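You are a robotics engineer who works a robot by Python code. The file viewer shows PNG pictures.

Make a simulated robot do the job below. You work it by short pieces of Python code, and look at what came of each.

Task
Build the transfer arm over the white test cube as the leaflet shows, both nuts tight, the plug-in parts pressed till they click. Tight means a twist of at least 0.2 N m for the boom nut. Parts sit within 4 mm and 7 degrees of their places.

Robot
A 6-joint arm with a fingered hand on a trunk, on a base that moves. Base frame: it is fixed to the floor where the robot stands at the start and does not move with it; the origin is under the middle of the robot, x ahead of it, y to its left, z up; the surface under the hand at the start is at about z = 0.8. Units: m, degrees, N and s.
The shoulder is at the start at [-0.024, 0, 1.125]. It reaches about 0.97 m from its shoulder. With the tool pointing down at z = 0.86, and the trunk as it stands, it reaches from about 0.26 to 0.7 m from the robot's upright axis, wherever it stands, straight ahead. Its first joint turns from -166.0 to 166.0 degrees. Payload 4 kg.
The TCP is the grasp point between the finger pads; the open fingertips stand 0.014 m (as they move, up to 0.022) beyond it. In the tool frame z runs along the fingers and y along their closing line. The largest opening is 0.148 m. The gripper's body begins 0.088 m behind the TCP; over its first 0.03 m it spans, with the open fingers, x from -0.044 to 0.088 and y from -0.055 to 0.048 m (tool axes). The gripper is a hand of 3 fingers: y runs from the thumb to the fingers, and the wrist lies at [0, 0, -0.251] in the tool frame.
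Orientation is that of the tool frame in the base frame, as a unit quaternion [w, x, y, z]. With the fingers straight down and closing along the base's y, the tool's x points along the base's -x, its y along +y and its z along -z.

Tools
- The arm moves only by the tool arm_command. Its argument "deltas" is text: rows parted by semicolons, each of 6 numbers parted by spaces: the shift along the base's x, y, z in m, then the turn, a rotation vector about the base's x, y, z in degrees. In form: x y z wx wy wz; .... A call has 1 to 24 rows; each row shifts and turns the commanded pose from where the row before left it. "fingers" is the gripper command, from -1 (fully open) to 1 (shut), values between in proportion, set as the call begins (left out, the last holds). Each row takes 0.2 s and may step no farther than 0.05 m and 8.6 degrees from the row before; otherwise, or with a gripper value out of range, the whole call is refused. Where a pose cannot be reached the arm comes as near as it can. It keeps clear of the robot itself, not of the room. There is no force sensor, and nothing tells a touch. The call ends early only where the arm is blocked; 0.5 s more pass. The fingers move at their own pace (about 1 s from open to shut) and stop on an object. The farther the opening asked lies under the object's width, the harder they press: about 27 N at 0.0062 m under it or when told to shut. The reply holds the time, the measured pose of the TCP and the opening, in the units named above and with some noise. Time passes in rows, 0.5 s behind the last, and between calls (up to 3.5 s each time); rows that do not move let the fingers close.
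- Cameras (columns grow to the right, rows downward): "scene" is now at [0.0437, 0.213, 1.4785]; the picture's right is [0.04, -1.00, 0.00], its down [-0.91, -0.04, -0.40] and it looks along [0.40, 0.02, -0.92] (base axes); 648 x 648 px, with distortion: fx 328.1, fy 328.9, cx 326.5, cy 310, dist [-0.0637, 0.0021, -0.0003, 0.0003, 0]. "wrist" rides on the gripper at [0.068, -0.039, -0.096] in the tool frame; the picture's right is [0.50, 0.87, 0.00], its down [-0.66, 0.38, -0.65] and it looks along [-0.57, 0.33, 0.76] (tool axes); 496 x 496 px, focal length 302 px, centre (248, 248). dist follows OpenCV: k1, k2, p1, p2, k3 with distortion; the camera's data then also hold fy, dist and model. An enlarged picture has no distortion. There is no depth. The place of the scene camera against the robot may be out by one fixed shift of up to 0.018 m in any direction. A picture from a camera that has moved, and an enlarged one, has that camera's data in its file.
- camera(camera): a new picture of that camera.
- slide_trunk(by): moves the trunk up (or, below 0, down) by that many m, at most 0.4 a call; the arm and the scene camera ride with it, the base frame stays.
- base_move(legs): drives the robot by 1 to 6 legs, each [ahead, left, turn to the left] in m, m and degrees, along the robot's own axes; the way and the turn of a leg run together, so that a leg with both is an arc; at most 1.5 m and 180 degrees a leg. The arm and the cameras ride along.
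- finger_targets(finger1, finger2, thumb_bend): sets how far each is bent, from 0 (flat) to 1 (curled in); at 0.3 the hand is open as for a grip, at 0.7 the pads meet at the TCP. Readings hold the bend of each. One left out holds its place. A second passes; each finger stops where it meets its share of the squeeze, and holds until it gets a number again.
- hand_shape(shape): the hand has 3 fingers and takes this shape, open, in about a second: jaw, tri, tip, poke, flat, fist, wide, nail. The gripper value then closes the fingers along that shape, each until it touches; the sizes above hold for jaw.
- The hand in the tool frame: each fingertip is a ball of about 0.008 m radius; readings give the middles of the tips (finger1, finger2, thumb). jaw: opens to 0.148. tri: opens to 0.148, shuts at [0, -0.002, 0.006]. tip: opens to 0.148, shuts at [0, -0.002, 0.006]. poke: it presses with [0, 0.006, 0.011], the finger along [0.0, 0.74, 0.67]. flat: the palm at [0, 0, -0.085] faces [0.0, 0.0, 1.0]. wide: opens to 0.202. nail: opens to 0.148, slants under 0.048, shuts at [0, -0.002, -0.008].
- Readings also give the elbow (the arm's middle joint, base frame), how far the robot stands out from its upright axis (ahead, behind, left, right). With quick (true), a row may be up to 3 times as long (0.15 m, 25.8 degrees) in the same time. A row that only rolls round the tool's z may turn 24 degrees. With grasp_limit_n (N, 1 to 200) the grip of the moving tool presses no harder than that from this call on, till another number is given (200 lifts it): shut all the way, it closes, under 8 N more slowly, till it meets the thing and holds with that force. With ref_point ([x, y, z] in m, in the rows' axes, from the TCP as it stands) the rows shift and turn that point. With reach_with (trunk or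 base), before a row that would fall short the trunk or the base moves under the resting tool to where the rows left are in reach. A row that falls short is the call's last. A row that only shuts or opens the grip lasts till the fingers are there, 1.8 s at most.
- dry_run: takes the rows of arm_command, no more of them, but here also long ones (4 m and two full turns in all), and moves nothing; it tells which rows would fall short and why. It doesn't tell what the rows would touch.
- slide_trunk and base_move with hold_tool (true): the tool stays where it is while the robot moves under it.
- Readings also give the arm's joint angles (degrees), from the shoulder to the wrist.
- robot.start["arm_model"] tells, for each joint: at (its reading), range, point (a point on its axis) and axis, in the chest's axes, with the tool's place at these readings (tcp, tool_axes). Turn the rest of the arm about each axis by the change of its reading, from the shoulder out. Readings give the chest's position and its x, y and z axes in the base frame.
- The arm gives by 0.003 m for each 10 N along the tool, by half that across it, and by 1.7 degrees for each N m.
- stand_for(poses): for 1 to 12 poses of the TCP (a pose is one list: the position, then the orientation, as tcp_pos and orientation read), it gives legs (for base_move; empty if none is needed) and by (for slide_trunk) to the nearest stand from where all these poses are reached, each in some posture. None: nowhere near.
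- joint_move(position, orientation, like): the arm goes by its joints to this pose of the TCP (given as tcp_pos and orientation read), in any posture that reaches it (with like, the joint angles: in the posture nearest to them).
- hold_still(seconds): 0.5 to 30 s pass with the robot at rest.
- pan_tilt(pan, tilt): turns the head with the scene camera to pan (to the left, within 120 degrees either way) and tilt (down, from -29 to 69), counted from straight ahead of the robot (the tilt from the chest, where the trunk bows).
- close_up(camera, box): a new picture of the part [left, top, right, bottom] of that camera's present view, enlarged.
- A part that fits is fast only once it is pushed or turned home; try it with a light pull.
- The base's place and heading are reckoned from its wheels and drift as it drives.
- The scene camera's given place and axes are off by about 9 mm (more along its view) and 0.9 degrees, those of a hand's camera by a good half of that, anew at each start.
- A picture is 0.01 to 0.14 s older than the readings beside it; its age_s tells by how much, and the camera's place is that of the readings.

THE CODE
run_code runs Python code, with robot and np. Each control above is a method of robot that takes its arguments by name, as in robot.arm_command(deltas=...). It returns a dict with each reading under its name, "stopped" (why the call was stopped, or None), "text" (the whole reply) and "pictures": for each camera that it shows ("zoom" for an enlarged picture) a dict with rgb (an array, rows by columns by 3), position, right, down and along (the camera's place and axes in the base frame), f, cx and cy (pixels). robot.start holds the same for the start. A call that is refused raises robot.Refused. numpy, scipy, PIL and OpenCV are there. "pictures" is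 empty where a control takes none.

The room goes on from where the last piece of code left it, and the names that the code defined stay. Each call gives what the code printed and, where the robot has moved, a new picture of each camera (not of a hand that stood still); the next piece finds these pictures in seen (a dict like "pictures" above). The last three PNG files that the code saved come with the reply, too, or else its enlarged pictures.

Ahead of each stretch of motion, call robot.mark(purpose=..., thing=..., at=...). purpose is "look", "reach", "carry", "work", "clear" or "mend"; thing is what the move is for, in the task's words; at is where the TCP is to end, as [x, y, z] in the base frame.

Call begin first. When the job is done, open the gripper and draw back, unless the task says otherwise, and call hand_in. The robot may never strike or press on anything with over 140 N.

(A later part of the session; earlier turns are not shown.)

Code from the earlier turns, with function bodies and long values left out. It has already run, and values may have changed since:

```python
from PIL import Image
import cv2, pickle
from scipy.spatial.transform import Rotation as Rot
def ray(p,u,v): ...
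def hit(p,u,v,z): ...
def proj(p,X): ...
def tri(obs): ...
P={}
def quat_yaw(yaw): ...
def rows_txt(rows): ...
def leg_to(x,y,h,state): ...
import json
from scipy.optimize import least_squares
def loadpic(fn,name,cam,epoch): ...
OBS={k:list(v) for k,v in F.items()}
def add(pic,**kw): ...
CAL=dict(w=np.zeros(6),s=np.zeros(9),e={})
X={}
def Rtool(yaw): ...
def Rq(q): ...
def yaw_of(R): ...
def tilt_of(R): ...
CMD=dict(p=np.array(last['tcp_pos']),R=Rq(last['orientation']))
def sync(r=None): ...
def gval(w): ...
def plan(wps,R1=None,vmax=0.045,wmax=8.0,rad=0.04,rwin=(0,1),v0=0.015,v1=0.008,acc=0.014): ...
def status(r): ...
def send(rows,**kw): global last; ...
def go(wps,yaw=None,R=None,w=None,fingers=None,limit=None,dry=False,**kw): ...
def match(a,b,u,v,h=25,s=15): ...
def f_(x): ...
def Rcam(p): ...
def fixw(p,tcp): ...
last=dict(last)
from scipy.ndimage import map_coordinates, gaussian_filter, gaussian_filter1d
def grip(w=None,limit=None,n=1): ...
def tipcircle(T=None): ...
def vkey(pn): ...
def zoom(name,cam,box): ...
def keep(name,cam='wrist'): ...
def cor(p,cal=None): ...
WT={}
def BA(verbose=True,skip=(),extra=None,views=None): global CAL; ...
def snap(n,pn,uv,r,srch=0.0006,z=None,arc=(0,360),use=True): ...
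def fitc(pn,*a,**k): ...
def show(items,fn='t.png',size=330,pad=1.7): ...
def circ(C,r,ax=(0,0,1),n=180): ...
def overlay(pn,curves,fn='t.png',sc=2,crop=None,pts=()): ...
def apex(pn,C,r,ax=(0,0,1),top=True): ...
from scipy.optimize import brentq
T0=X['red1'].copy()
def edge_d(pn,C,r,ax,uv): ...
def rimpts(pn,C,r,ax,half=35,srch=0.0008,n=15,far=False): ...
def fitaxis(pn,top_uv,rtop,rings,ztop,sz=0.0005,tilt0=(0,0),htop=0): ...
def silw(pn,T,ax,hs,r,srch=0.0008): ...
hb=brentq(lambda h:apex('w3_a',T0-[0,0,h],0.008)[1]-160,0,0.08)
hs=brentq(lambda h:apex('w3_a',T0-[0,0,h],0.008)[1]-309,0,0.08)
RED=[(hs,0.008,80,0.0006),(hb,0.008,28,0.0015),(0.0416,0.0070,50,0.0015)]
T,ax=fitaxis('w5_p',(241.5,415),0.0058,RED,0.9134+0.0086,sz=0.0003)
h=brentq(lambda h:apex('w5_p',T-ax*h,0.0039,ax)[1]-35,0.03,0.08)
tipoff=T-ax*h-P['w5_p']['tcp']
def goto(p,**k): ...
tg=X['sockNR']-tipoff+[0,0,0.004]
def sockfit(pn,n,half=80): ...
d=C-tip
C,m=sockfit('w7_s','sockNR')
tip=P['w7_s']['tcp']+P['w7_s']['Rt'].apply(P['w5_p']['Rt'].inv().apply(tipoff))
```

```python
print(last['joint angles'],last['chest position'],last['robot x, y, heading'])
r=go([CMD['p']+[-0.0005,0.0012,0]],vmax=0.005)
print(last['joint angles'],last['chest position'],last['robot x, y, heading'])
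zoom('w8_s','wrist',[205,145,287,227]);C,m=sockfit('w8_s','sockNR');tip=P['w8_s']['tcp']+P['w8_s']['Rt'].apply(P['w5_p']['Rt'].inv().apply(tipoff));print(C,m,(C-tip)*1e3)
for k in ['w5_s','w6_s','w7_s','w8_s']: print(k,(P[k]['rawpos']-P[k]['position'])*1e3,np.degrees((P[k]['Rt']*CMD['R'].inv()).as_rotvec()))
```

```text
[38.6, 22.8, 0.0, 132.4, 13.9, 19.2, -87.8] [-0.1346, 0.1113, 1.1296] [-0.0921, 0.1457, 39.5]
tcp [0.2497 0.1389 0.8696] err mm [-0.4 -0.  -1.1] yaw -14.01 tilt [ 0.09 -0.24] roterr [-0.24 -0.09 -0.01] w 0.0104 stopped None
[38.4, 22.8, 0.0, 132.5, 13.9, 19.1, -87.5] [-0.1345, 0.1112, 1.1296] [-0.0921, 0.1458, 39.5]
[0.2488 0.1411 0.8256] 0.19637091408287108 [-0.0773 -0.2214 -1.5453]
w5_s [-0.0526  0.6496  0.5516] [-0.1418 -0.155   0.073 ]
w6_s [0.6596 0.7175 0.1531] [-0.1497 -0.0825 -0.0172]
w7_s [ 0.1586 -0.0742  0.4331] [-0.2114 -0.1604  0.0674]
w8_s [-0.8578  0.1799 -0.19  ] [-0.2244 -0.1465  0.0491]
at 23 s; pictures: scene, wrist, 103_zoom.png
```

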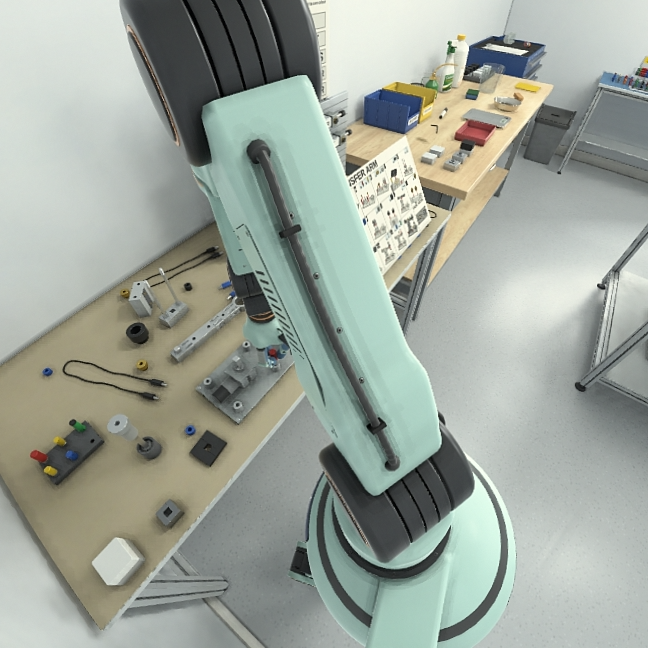

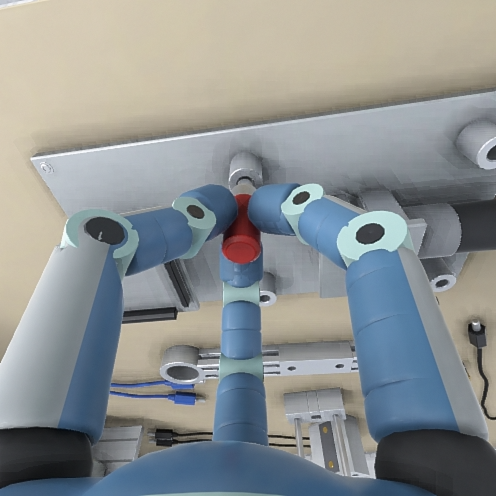

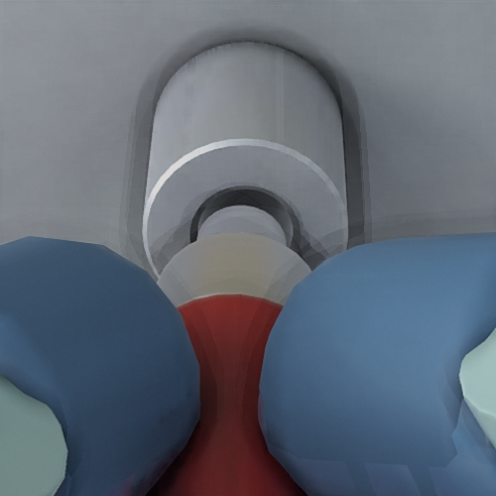

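```python
robot.mark(purpose="work", thing="red pin", at=[0.2497,0.1389,0.855])
r=go([CMD['p']+[0,0,-0.007]],vmax=0.003)
zoom('w9_s','wrist',[198,160,298,268]);
```

```text
tcp [0.2496 0.1383 0.8635] err mm [-0.5 -0.6 -0.2] yaw -14.01 tilt [ 0.1  -0.13] roterr [-0.13 -0.1  -0.01] w 0.0103 stopped None
at 24 s; pictures: scene, wrist, 106_zoom.png
```

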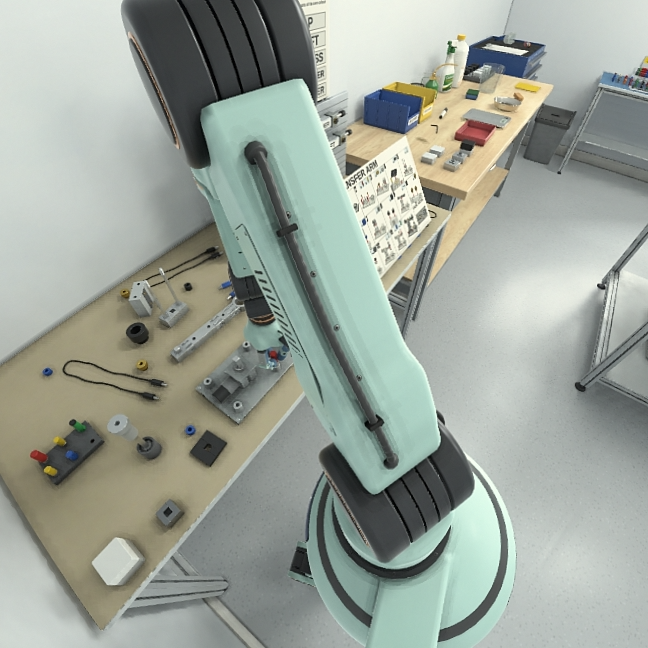

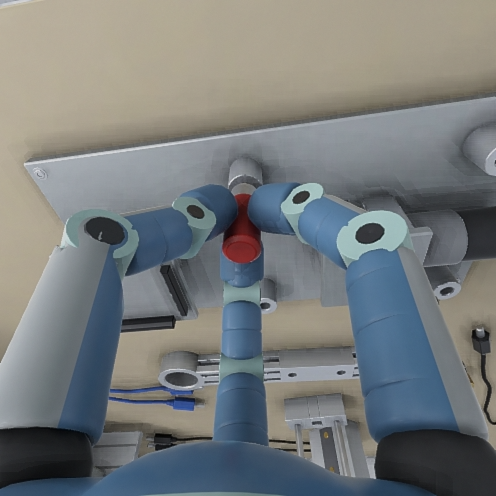

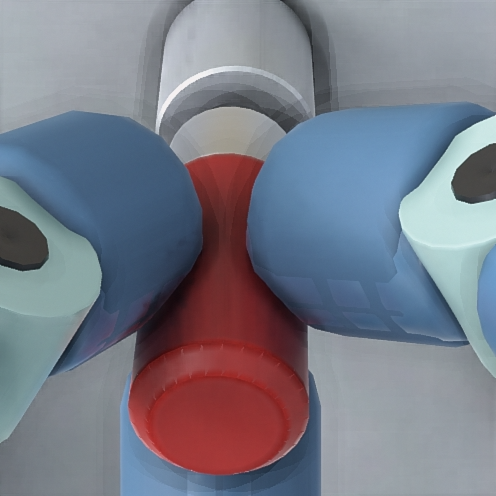

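```python
def rowedge(pn,col,r0,r1,wd=4):
    im=gaussian_filter(P[pn]['rgb'].astype(np.float32),(1,1,0))[r0:r1,col-wd:col+wd+1].mean(1)
    G=np.linalg.norm(np.gradient(im,axis=0),axis=1);pk=[i for i in range(1,len(G)-1) if G[i]>G[i-1] and G[i]>=G[i+1] and G[i]>4]
    return [(r0+i,round(float(G[i]))) for i in pk]
print(rowedge('w9_s',235,40,180))
for i,dz in enumerate([0.006,0.005]):
    r=go([CMD['p']+[0,0,-dz]],vmax=0.003)
    zoom(f'w10{i}_s','wrist',[198,160,298,268]);print(CMD['p'],rowedge(f'w10{i}_s',235,40,200))
```

```text
[(65, 24), (71, 29), (83, 8), (91, 13), (102, 4), (106, 51), (154, 35)]
tcp [0.2492 0.1394 0.8592] err mm [-0.9  0.5  1.5] yaw -14.01 tilt [ 0.21 -0.14] roterr [-0.14 -0.21 -0.01] w 0.0103 stopped None
[0.2501 0.1389 0.8577] [(88, 19), (94, 49), (100, 7), (110, 29), (115, 7), (156, 38)]
tcp [0.2494 0.1379 0.858 ] err mm [-0.7 -1.   5.3] yaw -14.01 tilt [ 0.21 -0.14] roterr [-0.14 -0.21 -0.01] w 0.0107 stopped None
[0.2501 0.1389 0.8527] [(92, 12), (98, 48), (104, 5), (108, 6), (114, 27), (122, 6), (161, 38)]
at 25 s; pictures: scene, wrist, 109_zoom.png, 111_zoom.png
```

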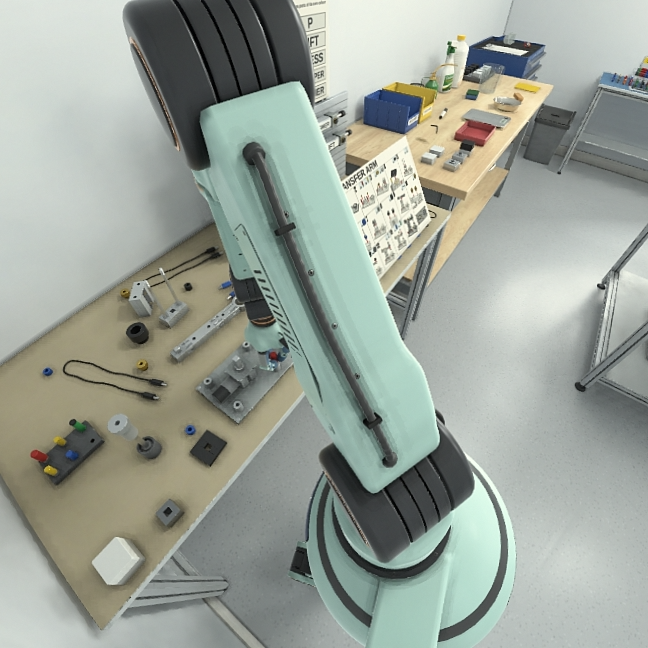

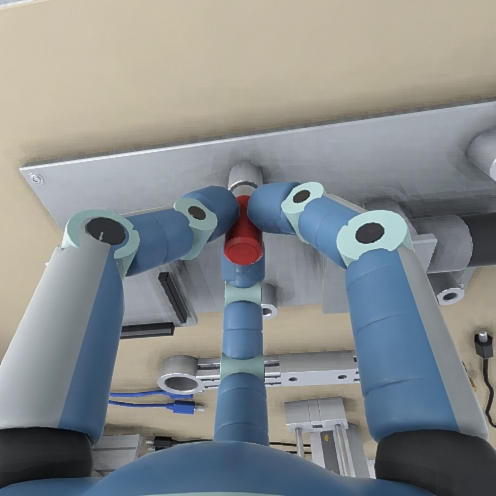

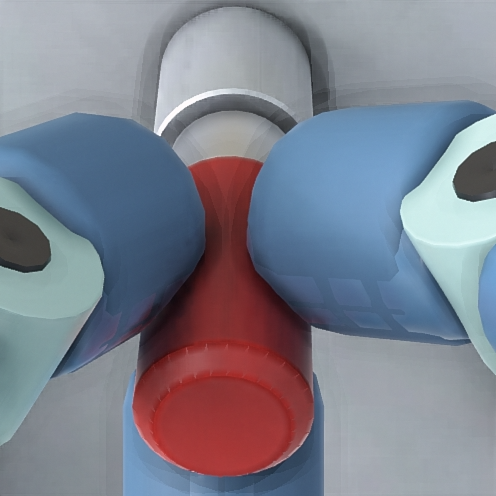

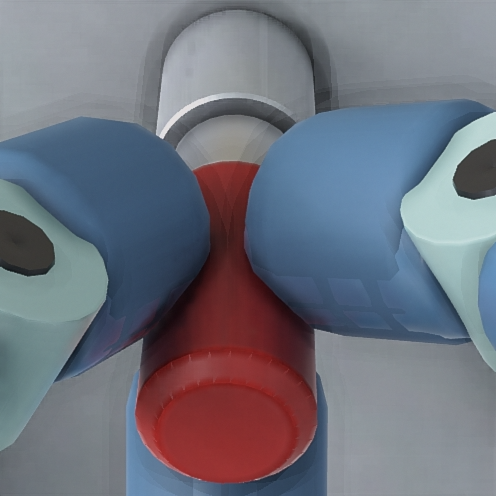

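```python
r=go([CMD['p']+[0,0,-0.004]],vmax=0.003)
zoom('w102_s','wrist',[198,160,298,268]);print(CMD['p'],rowedge('w102_s',235,40,200))
r=go([[CMD['p'][0],CMD['p'][1],0.8605]],vmax=0.005)
zoom('w103_s','wrist',[198,160,298,268]);print(CMD['p'],rowedge('w103_s',235,40,200))
```

```text
tcp [0.2483 0.1372 0.8568] err mm [-1.8 -1.7  8.1] yaw -14.01 tilt [ 0.45 -0.06] roterr [-0.06 -0.45 -0.01] w 0.0119 stopped None
[0.2501 0.1389 0.8487] [(99, 11), (105, 38), (116, 5), (121, 26), (126, 7), (169, 38)]
tcp [0.2487 0.1377 0.8599] err mm [-1.4 -1.2 -0.6] yaw -14.02 tilt [ 0.1  -0.13] roterr [-0.13 -0.1  -0.02] w 0.0114 stopped None
[0.2501 0.1389 0.8605] [(75, 20), (80, 34), (88, 8), (97, 16), (112, 47), (160, 37)]
at 27 s; pictures: scene, wrist, 114_zoom.png, 116_zoom.png
```

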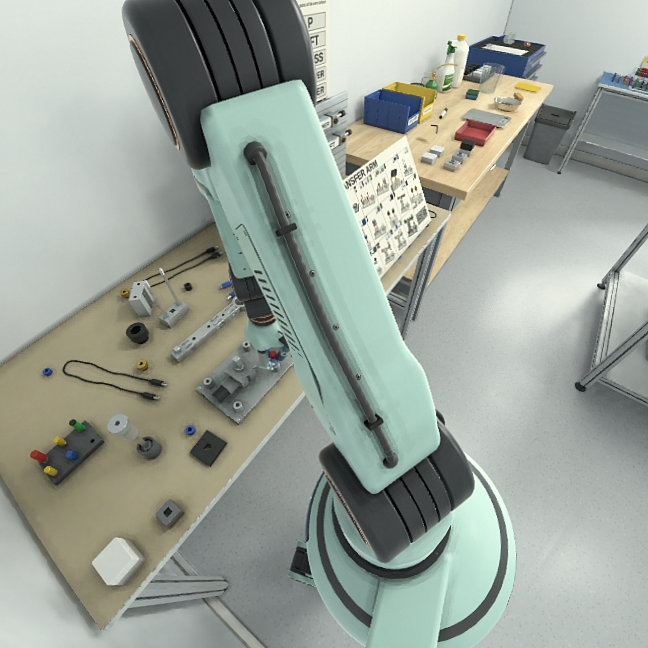

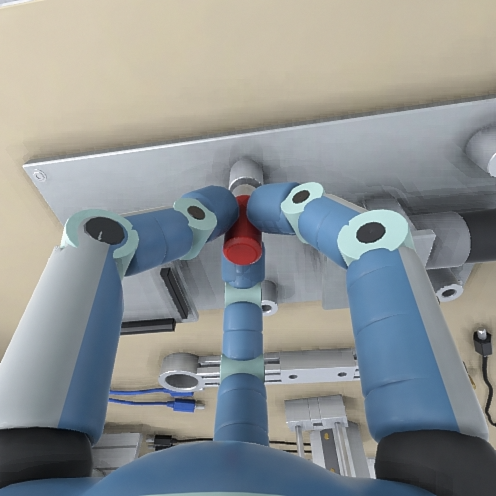

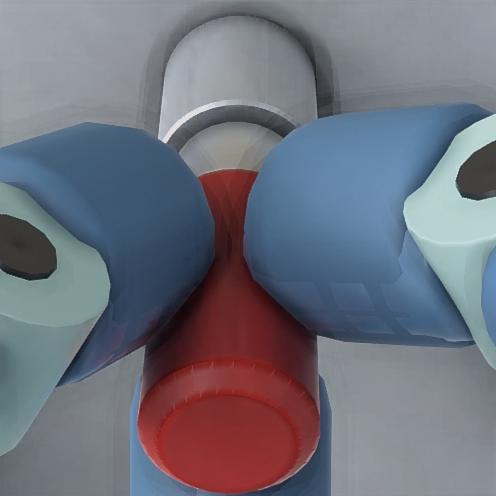

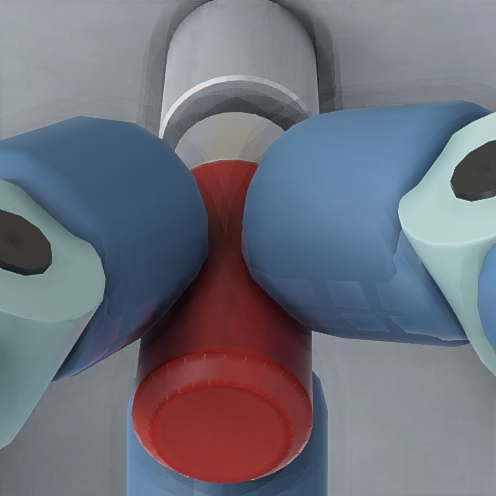

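```python
C=X['sockNR']
for r_ in (0.0085,0.009):
    for far in (False,True):
        e=rimpts('w5_s',C-[0,0,0.0005*(r_>0.0087)],r_,[0,0,1],80,0.0003,far=far);print(r_,far,np.round(edge_d('w5_s',C-[0,0,0.0005*(r_>0.0087)],r_,[0,0,1],e),1))
for pn,rows_ in [('w100_s',(88,94,110)),('w101_s',(92,98,114)),('w102_s',(99,105,121)),('w9_s',(65,71,106)),('w103_s',(75,80,112))]:
    p=cor(P[pn]);dirv=(p['position']-C)*[1,1,0];dirv/=np.linalg.norm(dirv)
    for rf in (0.0084,):
        sft=brentq(lambda s:apex(pn,C+dirv*s,rf)[1]-rows_[1],-0.005,0.005);C2=C+dirv*sft
        g=brentq(lambda g:apex(pn,C2+[0,0,g],0.007)[1]-rows_[2],-0.005,0.01);print(pn,'shift %.2f gap %.2f mm'%(sft*1e3,g*1e3))
t=cv2.resize(P['w102_s']['rgb'][60:200,140:340],None,fx=5,fy=5,interpolation=cv2.INTER_CUBIC);Image.fromarray(t).save('t1.png')
overlay('w5_s',[circ(C,0.0084,n=60),circ(C-[0,0,0.0006],0.009,n=60),circ(C,0.0048,n=40),circ(C-[0,0,0.0006],0.0042,n=40)],'t2.png',sc=4,crop=(130,60,340,330));
```

```text
0.0085 False [1.  0.6 0.4 0.5 0.7 0.6 3.  1.2 1.  0.7 0.5 0.9 0.9 0.9 0.6]
0.0085 True [2.9 0.6 0.8 0.9 0.7 1.3 0.9 1.1 1.3 1.7 1.3 2.7 2.8 2.8 2.9]
0.009 False [ 0.3  2.9 -0.5 -0.6 -0.5 -0.8 -0.8 -0.6 -0.7 -0.5 -0.4 -0.3 -0.1  3.  -0.1]
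0.009 True [-0.4 -2.8 -2.8 -2.  -1.9 -1.  -1.3 -1.1 -1.  -0.6 -1.4  0.4  0.2  0.2  0.5]
w100_s shift -1.01 gap 0.88 mm
w101_s shift -0.60 gap 0.86 mm
w102_s shift 0.43 gap 0.84 mm
w9_s shift -0.65 gap 5.03 mm
w103_s shift 1.25 gap 4.22 mm
at 27 s; pictures: t1.png, t2.png
```

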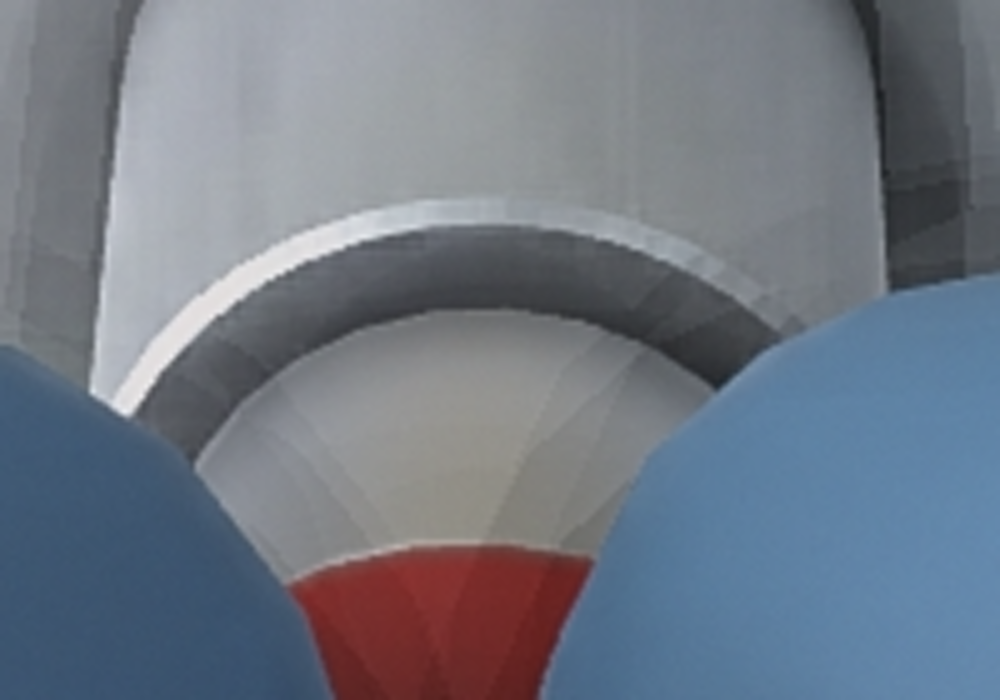

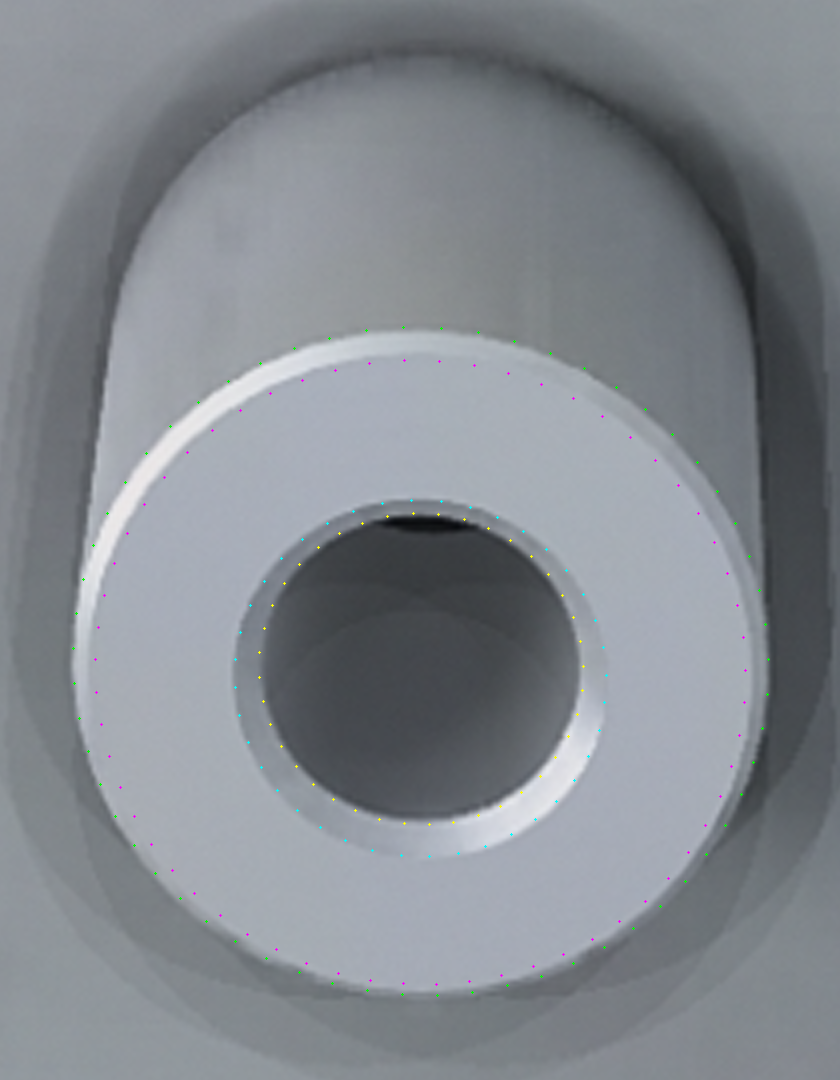

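```python
robot.mark(purpose="mend", thing="red pin", at=[0.2497,0.1389,0.857])
x0,y0=CMD['p'][:2]
r=go([[x0,y0,0.8695]],vmax=0.005)
zoom('w11_s','wrist',[205,145,287,227]);C,m=sockfit('w11_s','sockNR');print(C,m,rowedge('w11_s',245,100,320))
```

```text
tcp [0.2499 0.138  0.8707] err mm [-0.2 -0.9  1.2] yaw -14.02 tilt [ 0.21 -0.14] roterr [-0.14 -0.21 -0.02] w 0.0114 stopped None
[0.2489 0.1406 0.8256] 0.3338003388892189 [(132, 19), (139, 22), (179, 25), (182, 21), (202, 5), (209, 50), (213, 4), (221, 6), (237, 4), (299, 27)]
at 28 s; pictures: scene, wrist, 119_zoom.png
```

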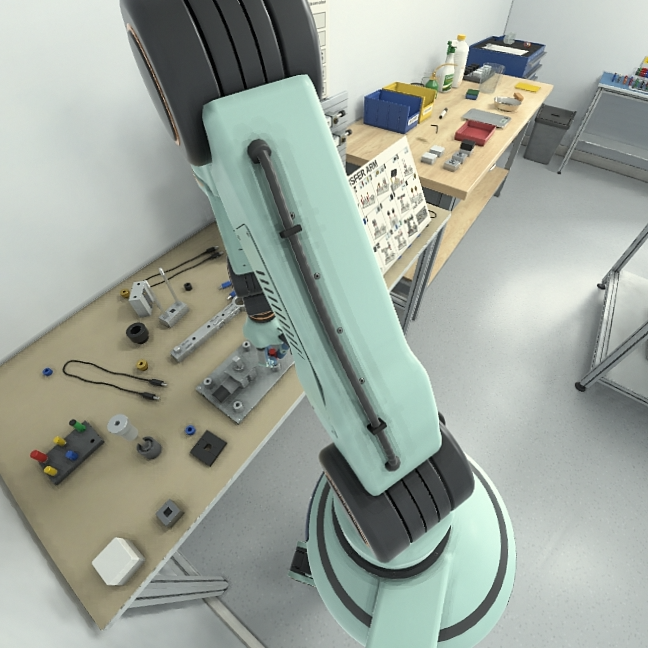

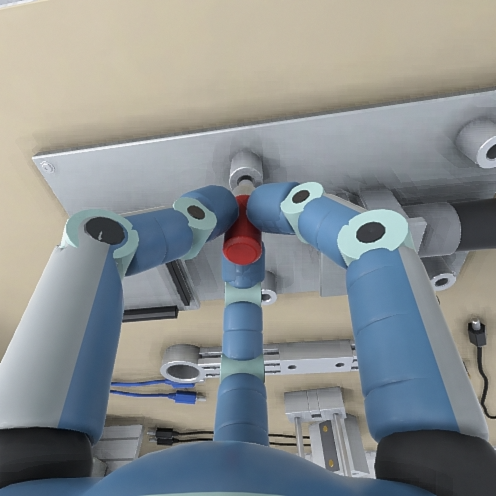

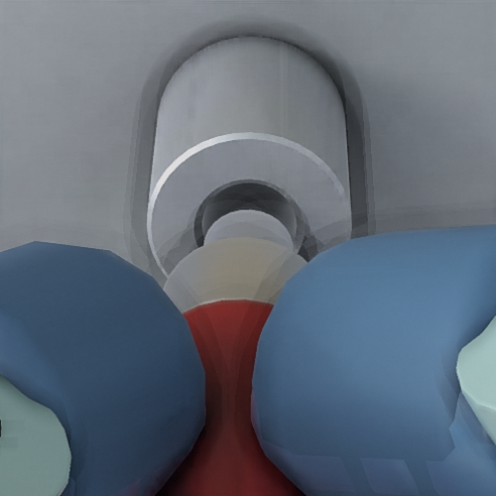

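```python
def sub(pn,col,r0,r1,wd=5):
    im=gaussian_filter(P[pn]['rgb'].astype(np.float32),(1,1,0))[r0:r1,col-wd:col+wd+1].mean(1)
    G=np.linalg.norm(np.gradient(im,axis=0),axis=1)
    return [(round(r0+i+0.5*float((G[i-1]-G[i+1])/(G[i-1]-2*G[i]+G[i+1])),1),round(float(G[i]))) for i in range(1,len(G)-1) if G[i]>G[i-1] and G[i]>=G[i+1] and G[i]>10]
robot.mark(purpose="work", thing="red pin", at=[0.2497,0.1389,0.857])
for i,z in enumerate([0.8595,0.8583,0.8571,0.8559,0.8547,0.8525]):
    r=go([[x0,y0,z]],vmax=0.004)
    zoom(f'w12{i}_s','wrist',[198,160,298,268]);print(z,sub(f'w12{i}_s',238,40,200))
Image.fromarray(P['w125_s']['rgb']).save('t.png')
```

```text
tcp [0.2493 0.1382 0.8596] err mm [-0.8 -0.7  0.1] yaw -14.02 tilt [ 0.1  -0.13] roterr [-0.13 -0.1  -0.02] w 0.0114 stopped None
0.8595 [(79.5, 19), (84.9, 42), (95.7, 13), (110.5, 46), (158.5, 34)]
tcp [0.2491 0.1392 0.8596] err mm [-1.   0.3  1.3] yaw -14.02 tilt [ 0.1  -0.13] roterr [-0.13 -0.1  -0.02] w 0.0114 stopped None
0.8583 [(86.2, 18), (91.6, 47), (112.3, 35), (159.6, 33)]
tcp [0.2488 0.139  0.8591] err mm [-1.3  0.1  2. ] yaw -14.02 tilt [ 0.1  -0.13] roterr [-0.13 -0.1  -0.02] w 0.0113 stopped None
0.8571 [(91.9, 10), (97.4, 44), (114.4, 28), (161.0, 36)]
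tcp [0.2482 0.1366 0.859 ] err mm [-1.9 -2.3  3.1] yaw -14.02 tilt [ 0.1  -0.13] roterr [-0.13 -0.1  -0.02] w 0.0115 stopped None
0.8559 [(93.6, 11), (99.0, 40), (116.1, 28), (163.0, 35)]
tcp [0.2482 0.1365 0.8588] err mm [-1.9 -2.4  4.1] yaw -14.02 tilt [ 0.21 -0.14] roterr [-0.14 -0.21 -0.02] w 0.0116 stopped None
0.8547 [(94.8, 18), (100.3, 48), (117.3, 29), (164.4, 33)]
tcp [0.2481 0.1364 0.8585] err mm [-2.  -2.5  6. ] yaw -14.02 tilt [ 0.21 -0.14] roterr [-0.14 -0.21 -0.02] w 0.012 stopped None
0.8525 [(96.7, 18), (102.3, 41), (119.4, 27), (166.8, 34)]
at 32 s; pictures: scene, wrist, t.png
```

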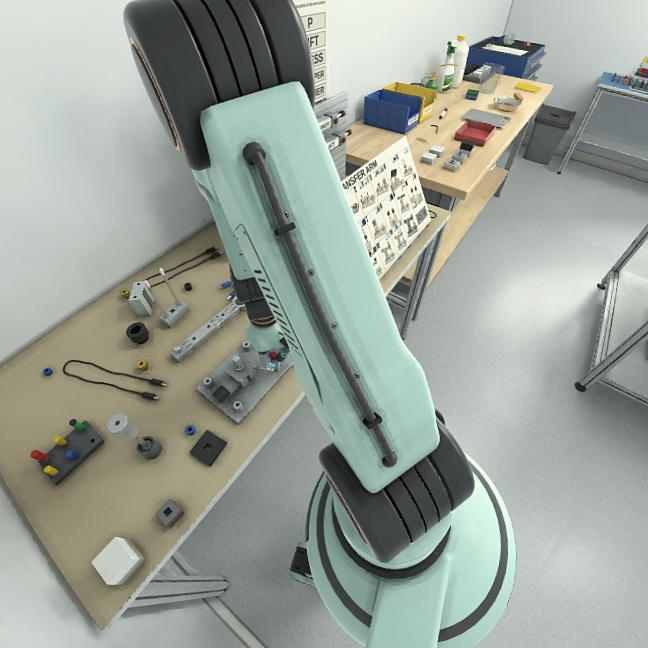

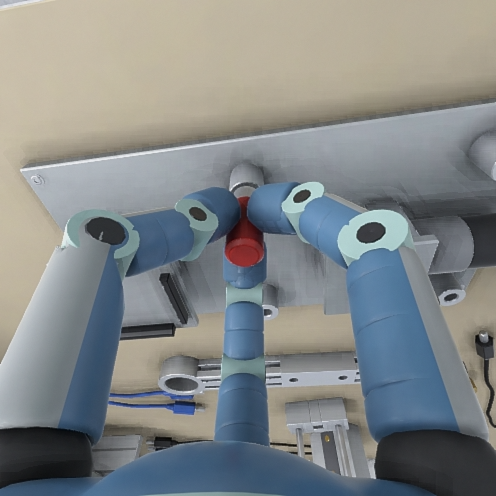

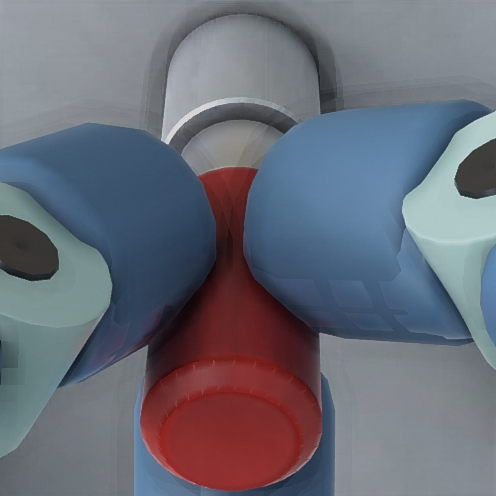

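```python
for i,z in enumerate([0.8575,0.8583]):
    r=go([[x0,y0,z]],vmax=0.004)
    zoom(f'w13{i}_s','wrist',[198,160,298,268]);print(z,sub(f'w13{i}_s',238,40,200))
Image.fromarray(P['w131_s']['rgb']).save('t.png')
```

```text
tcp [0.2482 0.1365 0.8591] err mm [-1.9 -2.4  1.6] yaw -14.02 tilt [ 0.1  -0.13] roterr [-0.13 -0.1  -0.02] w 0.0118 stopped None
0.8575 [(94.2, 15), (99.6, 49), (116.6, 27), (163.6, 34)]
tcp [0.2481 0.1365 0.8592] err mm [-2.  -2.4  0.9] yaw -14.02 tilt [ 0.1  -0.13] roterr [-0.13 -0.1  -0.02] w 0.012 stopped None
0.8583 [(94.3, 20), (99.7, 54), (116.7, 28), (163.7, 36)]
at 33 s; pictures: scene, wrist, t.png
```

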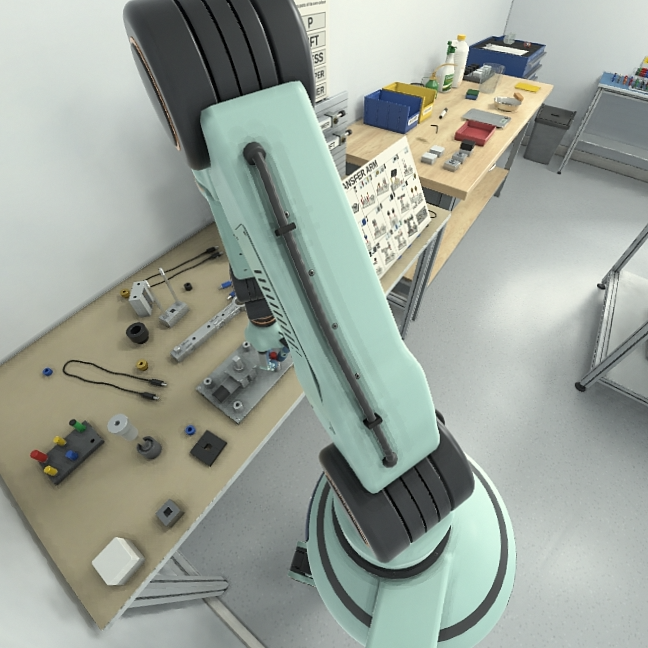

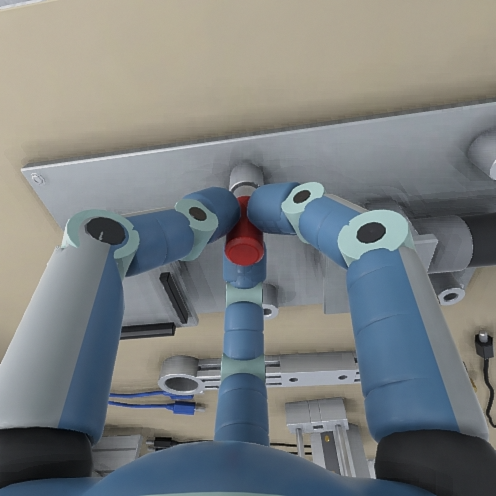

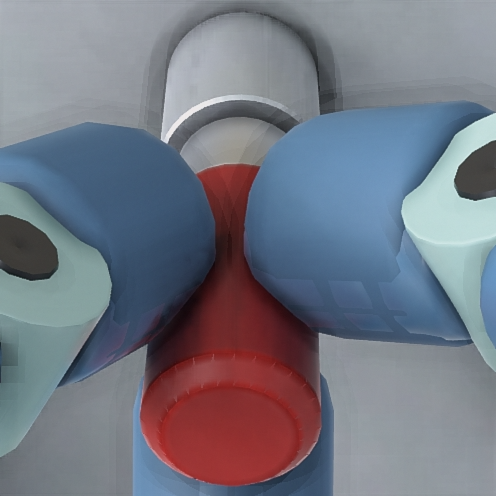

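```python
for i,z in enumerate([0.8591]):
    r=go([[x0,y0,z]],vmax=0.004)
    zoom(f'w14{i}_s','wrist',[198,160,298,268]);print(z,sub(f'w14{i}_s',238,40,200))
print(last['text'])
Image.fromarray(P['w140_s']['rgb']).save('t.png')
```

```text
tcp [0.2482 0.1367 0.8593] err mm [-1.9 -2.2  0.2] yaw -14.02 tilt [ 0.1  -0.13] roterr [-0.13 -0.1  -0.02] w 0.0115 stopped None
0.8591 [(93.2, 11), (98.5, 42), (115.6, 28), (162.3, 36)]
clock: 33.0
tcp_pos: [0.2482, 0.1367, 0.8593]
orientation: [0.001, 0.122, 0.992, -0.001]
width: 0.0115
shape: jaw
bend: [0.69, 0.67, 0.68]
fingertips: [[0.0098, 0.0047, 0.004], [-0.0124, 0.0082, 0.0066], [-0.0002, -0.0106, 0.0048]]
joint angles: [38.4, 24.6, 0.0, 132.5, 15.4, 17.4, -89.1]
elbow: [0.1101, 0.1616, 1.4254]
joints allow a turn about the tool's z of: [260.0, -80.0]
trunk travel left (down, up): [-0.275, 0.042]
robot x, y, heading: [-0.0921, 0.1458, 39.5]
stands out: [0.315, 0.278, 0.328, 0.282]
chest position: [-0.1349, 0.1114, 1.129]
chest axes: [[0.7628, 0.633, -0.1322], [-0.6386, 0.7696, -0.0001], [0.1016, 0.0845, 0.9912]]
head pan, tilt: [-70.0, 50.0]
at 33 s; pictures: scene, wrist, t.png
```

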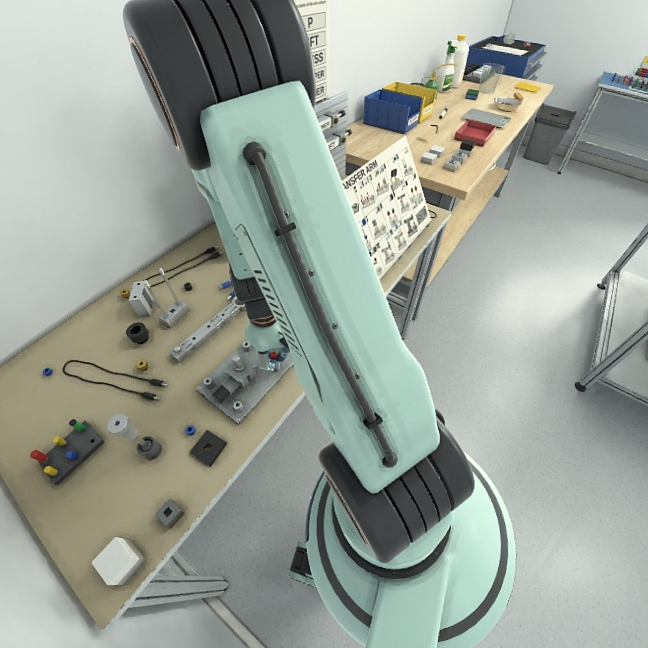

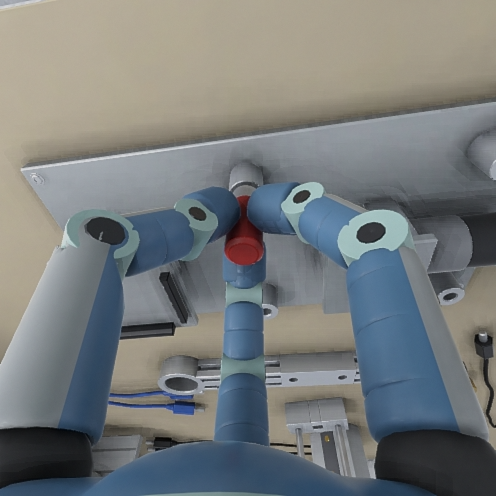

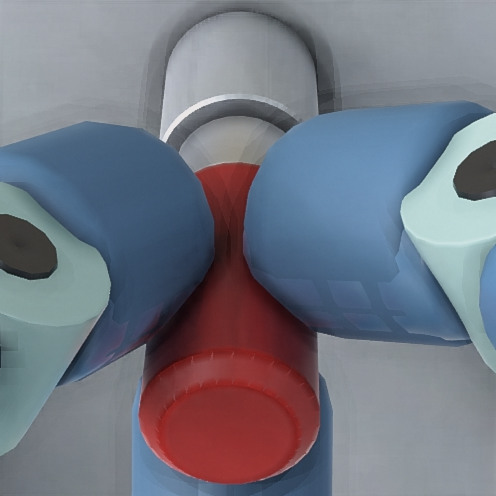

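```python
import glob
fs=sorted(glob.glob('pics/*_wrist.png'));print([(f[5:8],json.load(open(f[:-4]+'.json'))['position']) for f in fs[-14:]])
def relpose(imA,imB,pA,feats,win=21):
    """shift and turn of the camera from picture A to B, from still features (u,v,z)"""
    A=cv2.cvtColor(imA,cv2.COLOR_RGB2GRAY);B=cv2.cvtColor(imB,cv2.COLOR_RGB2GRAY)
    def norm(I): I=I.astype(np.float32);I=I-gaussian_filter(I,8);return np.clip(I/I.std()*25+128,0,255).astype(np.uint8)
    uv=np.float32([f[:2] for f in feats]);uv2,st,_=cv2.calcOpticalFlowPyrLK(norm(A),norm(B),uv.reshape(-1,1,2),None,winSize=(win,win),maxLevel=2,criteria=(3,50,0.001))
    Xs=np.array([hit(pA,*f) for f in feats]);uv2=uv2.reshape(-1,2)
    def f_(x):
        q=dict(pA);Rr=Rot.from_rotvec(x[:3]);q['position']=q['position']+x[3:]
        for k in('right','down','along'):q[k]=Rr.apply(q[k])
        return (proj(q,Xs)-uv2).ravel()
    s=least_squares(f_,np.zeros(6),x_scale=1e-3,loss='cauchy',f_scale=0.2)
    return np.degrees(s.x[:3]),(s.x[3:]+np.cross(s.x[:3],pA['tcp']-pA['position']))*1e3,np.median(abs(s.fun))
keep('w140')
feats=[(37,180,0.806),(22,169,0.805),(244,165,0.806),(270,311,0.825),(451,296,0.825),(178,383,0.817),(293,379,0.817),(344,377,0.817),(484,339,0.8),(185,407,0.803),(170,331,0.85),(163,277,0.85),(316,427,0.822),(435,240,0.85),(287,404,0.797),(478,150,0.806)]
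for f in fs[-14:]:
    im=np.array(Image.open(f).convert('RGB'));print(f[5:8],*relpose(P['w140']['rgb'],im,cor(P['w140']),feats))
```

```text
[('079', [0.2191, 0.6054, 0.9413]), ('080', [0.2191, 0.6054, 0.9413]), ('086', [0.1711, 0.1191, 1.0098]), ('088', [0.1711, 0.1191, 1.0098]), ('098', [0.1739, 0.1197, 0.9686]), ('101', [0.1739, 0.1152, 0.9657]), ('104', [0.1732, 0.118, 0.9653]), ('107', [0.1747, 0.1182, 0.9596]), ('112', [0.1728, 0.1181, 0.9546]), ('117', [0.1738, 0.1178, 0.9569]), ('120', [0.1723, 0.117, 0.9669]), ('133', [0.1736, 0.1165, 0.9538]), ('138', [0.1728, 0.1167, 0.9536]), ('141', [0.1729, 0.117, 0.9538])]
079 [1.6416 0.8211 0.8635] [-2.1241 -3.9155  9.8169] 6.191163546826971
080 [1.372  1.2958 0.2972] [-0.9045 -2.2876  9.7717] 6.985209131021122
086 [-1.5821  0.2818  0.1725] [-3.459   3.6472  4.2299] 5.606523156180032
088 [-2.3925  0.9026  0.0587] [-3.3185  4.1281  4.9141] 4.075836345465689
098 [-0.063  -0.0521 -0.0198] [ 0.3966  2.1804 14.6138] 0.18111900353088117
101 [ 0.004  -0.06    0.0227] [ 0.9794 -0.7963 11.4272] 0.11552225890295631
104 [ 0.0304 -0.0587  0.052 ] [ 0.7093  0.4403 11.1689] 0.10645846169239803
107 [-0.0249 -0.0607  0.0451] [0.6632 0.5827 4.3916] 0.06789957296103921
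112 [ 0.0013 -0.156  -0.0122] [ 0.0637  0.4456 -0.26  ] 0.0330568623648162
117 [-0.0348 -0.0669  0.0172] [0.6943 0.2086 2.5266] 0.06395537725524036
120 [ 0.0022 -0.1326  0.012 ] [ 0.7745  0.2159 12.1956] 0.0869778127010079
133 [ 0.0053 -0.1435 -0.0244] [ 0.0055 -0.1821 -0.7768] 0.04847163503072238
138 [-0.0058 -0.0405 -0.0179] [-0.0631 -0.1572 -0.141 ] 0.030915421096096907
141 [ 0.0012  0.0009 -0.0008] [ 0.0004 -0.0023  0.0034] 0.004594282583184395
at 33 s; pictures: none, as the robot has not moved
```

```python
SH=(X['sockNL']+X['sockNR']+X['sockFL']+X['sockFR'])/4
eu=(X['screwNR']-X['screwNL'])[:2];eu/=np.linalg.norm(eu);ev=np.array([-eu[1],eu[0]]);PY=np.degrees(np.arctan2(ev[1],ev[0]));print(SH,PY)
def uvw(p): d=np.array(p)[:2]-SH[:2];return np.array([d@eu,d@ev,p[2]])
def W(u,v,z): return np.r_[SH[:2]+u*eu+v*ev,z]
p=cor(P['s2'])
for nm,uv,z in [('benchNL',(243.5,316),0.797),('benchFL',(279,104),0.797),('skirt1',(287,375),0),('skirt2',(262,640),0),('skirtTop1',(281,375),0.08),('skirtTop2',(253,640),0.08),('benchNR',(545,335),0.797)]:
    print(nm,uvw(hit(p,*uv,z)))
print('wall corner',uvw(tri([(p,277,104),(cor(P['s0']),89,222),(cor(P['s1']),18,264)])[0]))
for n in X: print(n,np.round(uvw(X[n])*1e3,1))
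```

```text
[0.2675 0.2172 0.825 ] 23.721722525559795
benchNL [-0.4737 -0.1344  0.797 ]
benchFL [-0.4813  0.5407  0.797 ]
skirt1 [-0.4776 -0.1205  0.    ]
skirt2 [-0.47   -1.0988  0.    ]
skirtTop1 [-0.4916 -0.1358  0.08  ]
skirtTop2 [-0.4902 -1.0619  0.08  ]
benchNR [ 0.1812 -0.1362  0.797 ]
wall corner [-0.4969  0.5808  0.7672]
sockFL [-62.6  48.  825.6]
screwFL [-81.7  62.8 806.8]
red1 [-304.1  148.3  852.7]
yel1 [-346.3  190.1  841.1]
green [-304.2  190.5  848.2]
suct [-235.8   34.5  948.5]
rodA [ 46.  293.1 957.2]
rodB [ -2.4 285.8 958. ]
cylA [ 11.1 403.2 868. ]
cylB [-22.3 368.5 867.9]
nutFar [-16.8 472.5 820.1]
blk1 [113.2 346.5 812.9]
bush [-79.6 300.4 839.2]
boomH1 [ -1.5 173.4 817.6]
boomH2 [ 46.5 172.  817.7]
boomH3 [ 95.7 171.  817.8]
sqhole [ 21.8 289.6 823.5]
sockFR [ 62.5  48.9 823.6]
sockNL [-62.1 -48.5 825.3]
sockNR [ 62.2 -48.3 825.6]
screwNL [-81.2 -63.5 806. ]
screwFR [175.9  61.7 808.7]
screwNR [176.2 -63.5 808.3]
shaft [ -0.3  -0.2 887.6]
boomPeg [-49.8 174.8 830.3]
red2 [-388.8  191.2  851.5]
yel2 [-388.   147.2  841.3]
blueP [-346.3  148.2  831. ]
blue1 [-159.7    1.7  807.1]
plateHole [-161.   -55.2  802. ]
cwHole [-285.7  -93.6  824.1]
ring [160.7 169.5 817.4]
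nut1 [-127.8  218.4  820.2]
washer [288.6 162.8 804.9]
blue2 [-288.8  410.2  807.5]
at 33 s; pictures: none, as the robot has not moved
```

```python
G=np.array([0.0004,0.0022,0])
def tcp_for(part,yaw,z,g=None):
    g=G if g is None else g
    return np.r_[np.array(part)[:2]-Rtool(yaw).apply(g)[:2],z]
BIAS=np.array([-0.0008,-0.0006,0.0005])   # true pose minus command, running estimate
robot.mark(purpose="clear", thing="red pin", at=[x0,y0,0.95])
grip(0.036)
tg=tcp_for(X['red2'],-22,0.865)
wp=[[x0,y0,0.97],[0.36,0.45,0.97],np.r_[tg[:2],0.95]-BIAS,tg-BIAS]
go(wp,yaw=-22,dry=True)
robot.mark(purpose="reach", thing="red pin", at=tcp_for(X['red2'],-22,0.845).tolist())
r=go(wp,yaw=-22,rad=[0.06,0.08,0.05],rwin=(0.15,0.85))
last=robot.pan_tilt(pan=-12,tilt=69);status(last)
keep('w15');zoom('w15_a','wrist',[180,130,310,260]);print(proj(cor(P['w15_a']),X['red2']))
```

```text
tcp [0.2503 0.1378 0.8594] err mm [ 0.2 -1.1  0.3] yaw -14.02 tilt [ 0.1  -0.13] roterr [-0.13 -0.1  -0.02] w 0.0352 stopped None
tips [[0.0233, 0.0137, 0.0058], [-0.0231, 0.0131, 0.0056], [-0.0007, -0.0261, 0.0062]] bend [0.6, 0.6, 0.61]
19 every row is in reach
tcp [0.2855 0.6481 0.8654] err mm [-1.  -0.3  0.9] yaw -22.01 tilt [ 0.11 -0.02] roterr [-0.02 -0.11 -0.01] w 0.035 stopped None
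tcp [0.2856 0.6482 0.8655] err mm [-0.9 -0.2  1. ] yaw -22.01 tilt [ 0.11 -0.02] roterr [-0.02 -0.11 -0.01] w 0.035 stopped None
[[240.2248 338.8959]]
at 40 s; pictures: scene, wrist, 148_zoom.png
```

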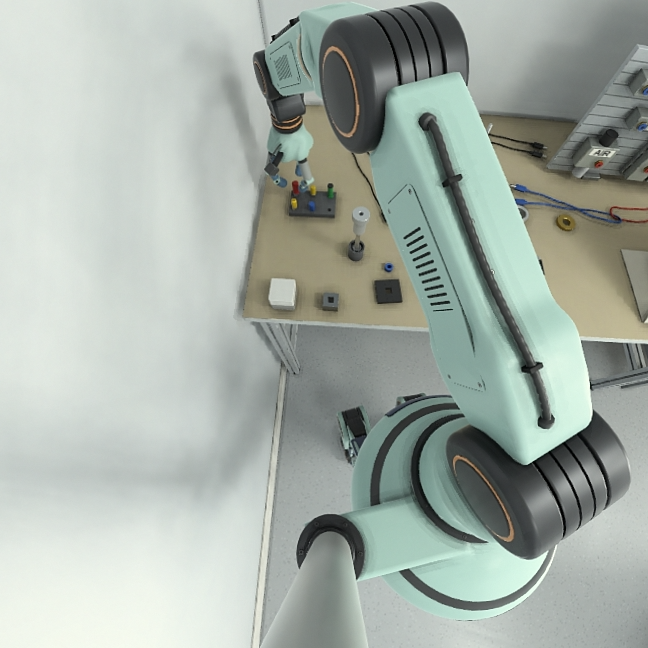

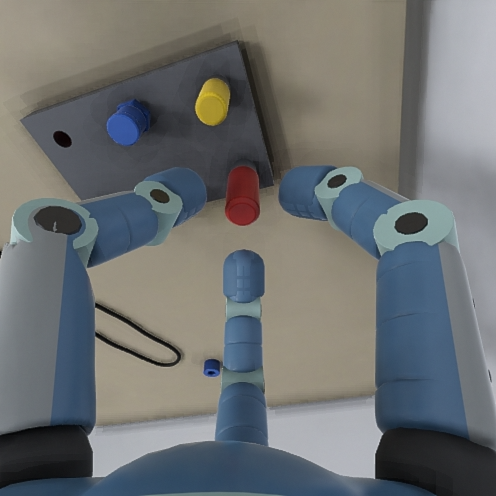

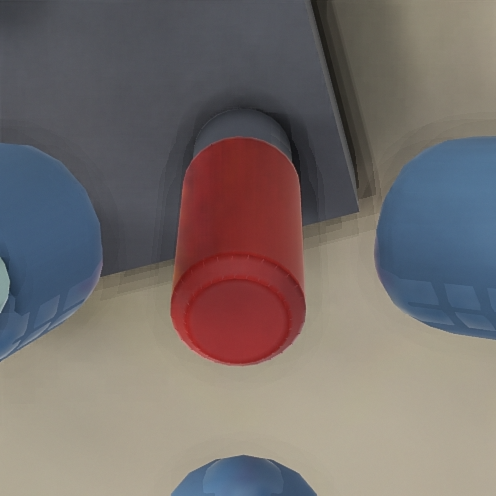

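```python
zoom('w15_b','wrist',[95,55,245,165]);zoom('w15_c','wrist',[170,325,252,407])
Tt=hit(cor(P['w15_a']),238,320.5,0.8527);print(Tt,silw('w15_a',Tt,[0,0,1],[0.003,0.005,0.007],0.008).mean(1))
T,ax=fitaxis('w15_a',(238,320.5),0.0058,RED,0.8527,sz=0.0002);print(T)
for pn,n in [('w15_b','yel2'),('w15_b','blueP'),('w15_c','blue2')]:print(n,proj(cor(P[pn]),X[n]))
```

```text
[0.2827 0.6493 0.8527] [8.   7.95 7.67]
top-tcp mm [ -2.8975   1.0535 -12.787 ] tilt deg [-0.551  -0.0896] mad px 0.65
[0.2827 0.6493 0.8527]
yel2 [[376.8987 265.6425]]
blueP [[ 93.2481 336.348 ]]
blue2 [[260.2385 285.8159]]
at 40 s; pictures: 150_zoom.png, 151_zoom.png
```

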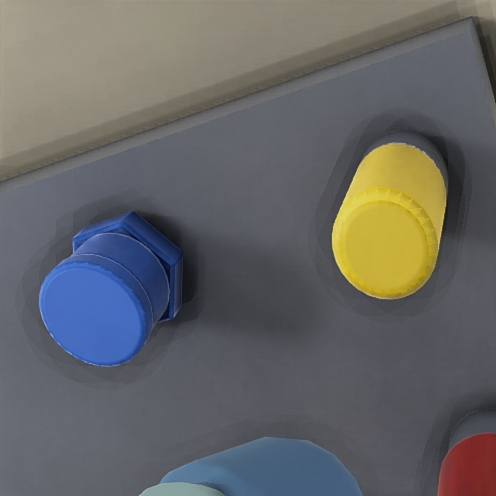

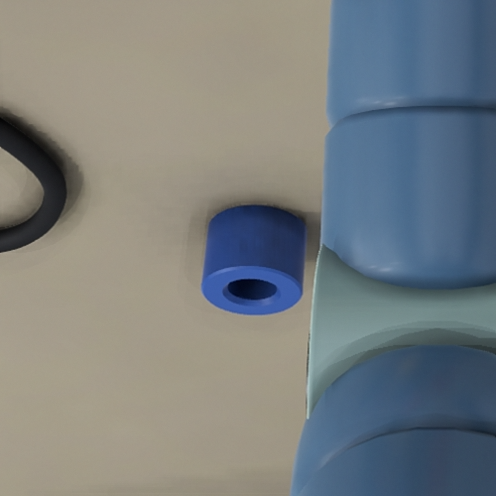

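```python
add('w15_a',red2=(238,320.5));add('w15_b',yel2=(383,247),blueP=(92,316));add('w15_c',blue2=(252,290))
for n in OBS:
    for o in OBS[n]:
        if o[0] in('s0','s1','s2'):WT[(n,o[0])]=1.0
BA(verbose=['red2','yel2','blueP','blue2','red1','yel1','green'])
```

```text
cost 44.6 364 wrist deg,mm [-0.5461 -0.1279  0.0948] [ 3.623   0.0005 -2.3114] tool-frame mm [ 3.1208  2.3825 -1.7474]
epochs {0: array([3.576 , 3.8697, 0.6001])}
w0 shift [-0.5 -0.2  0.5] sd [0.7 0.7 0.4] raw-cam [-0.5  2.   0.9] cmd 
w1 shift [-0.2 -0.   0.1] sd [0.5 0.5 0.4] raw-cam [-0.1 -0.4  0.8] cmd 
w15 shift [1.6 0.1 0.4] sd [0.6 0.5 0.5] raw-cam [ 1.6 -1.9  0. ] cmd [ 0.9  0.2 -1. ]
w2b shift [-0.4 -0.4 -0.2] sd [0.4 0.4 0.4] raw-cam [-1.1 -0.5 -0.1] cmd [0.  0.3 0.9]
w3 shift [-0.2  0.2 -0.3] sd [0.5 0.5 0.6] raw-cam [-1.1  0.7 -0.2] cmd [ 1.2  1.3 -0.3]
w4 shift [ 0.   0.1 -0.7] sd [0.4 0.4 0.4] raw-cam [-1.2  0.6 -0.1] cmd [ 1.1  1.2 -0.4]
w5 shift [-0.1  0.5  0.2] sd [0.6 0.6 0.4] raw-cam [-0.1  0.6  0.6] cmd [1.2 1.3 1.6]
red1 [0.2805 0.5549 0.8528] [0.6 0.7 3.9] [('s1_b', [-0.7, -0.1]), ('s2_a', [0.2, -0.6]), ('w0_a', [-0.2, -0.6]), ('w1_a', [0.1, -0.0]), ('w2b_a', [0.1, 0.1]), ('w3_a', [0.0, -0.0])]
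yel1 [0.3016 0.6103 0.8412] [0.7 0.6 4. ] [('s1_b', [-0.3, -1.3]), ('s2_a', [0.1, -0.2]), ('w0_a', [0.1, -0.2]), ('w1_a', [-0.0, -0.2]), ('w2b_a', [0.1, -0.1]), ('w4_a', [-0.1, 0.0])]
green [0.3191 0.572  0.8482] [0.7 0.9 4. ] [('s1_b', [0.3, 0.4]), ('s2_a', [0.1, 0.3]), ('w0_a', [0.1, 0.2]), ('w1_a', [-0.0, 0.2])]
red2 [0.2852 0.6492 0.8521] [0.8 0.7 4. ] [('s1_b', [0.0, -0.6]), ('s2_a', [-0.2, -0.3]), ('w15_a', [0.1, 0.1]), ('w2b_b', [-0.3, -0.1])]
yel2 [0.2462 0.6317 0.8406] [0.7 0.7 4. ] [('s1_b', [-0.1, -0.4]), ('s2_a', [-0.1, 0.1]), ('w15_b', [-0.0, -0.0])]
blueP [0.2634 0.5934 0.8308] [0.7 0.7 4. ] [('s1_b', [0.2, 0.5]), ('s2_a', [-0.1, 0.3]), ('w15_b', [-0.1, 0.1]), ('w2b_a', [0.0, -0.0]), ('w4_a', [0.0, -0.0])]
blue2 [0.5247 0.6452 0.8103] [1.2 0.8 4. ] [('s0', [0.2, -2.6]), ('s1', [-1.6, -0.8]), ('s2', [1.5, -2.3]), ('w15_c', [-0.1, -0.2]), ('w1_g', [0.3, 0.7])]
at 40 s; pictures: none, as the robot has not moved
```

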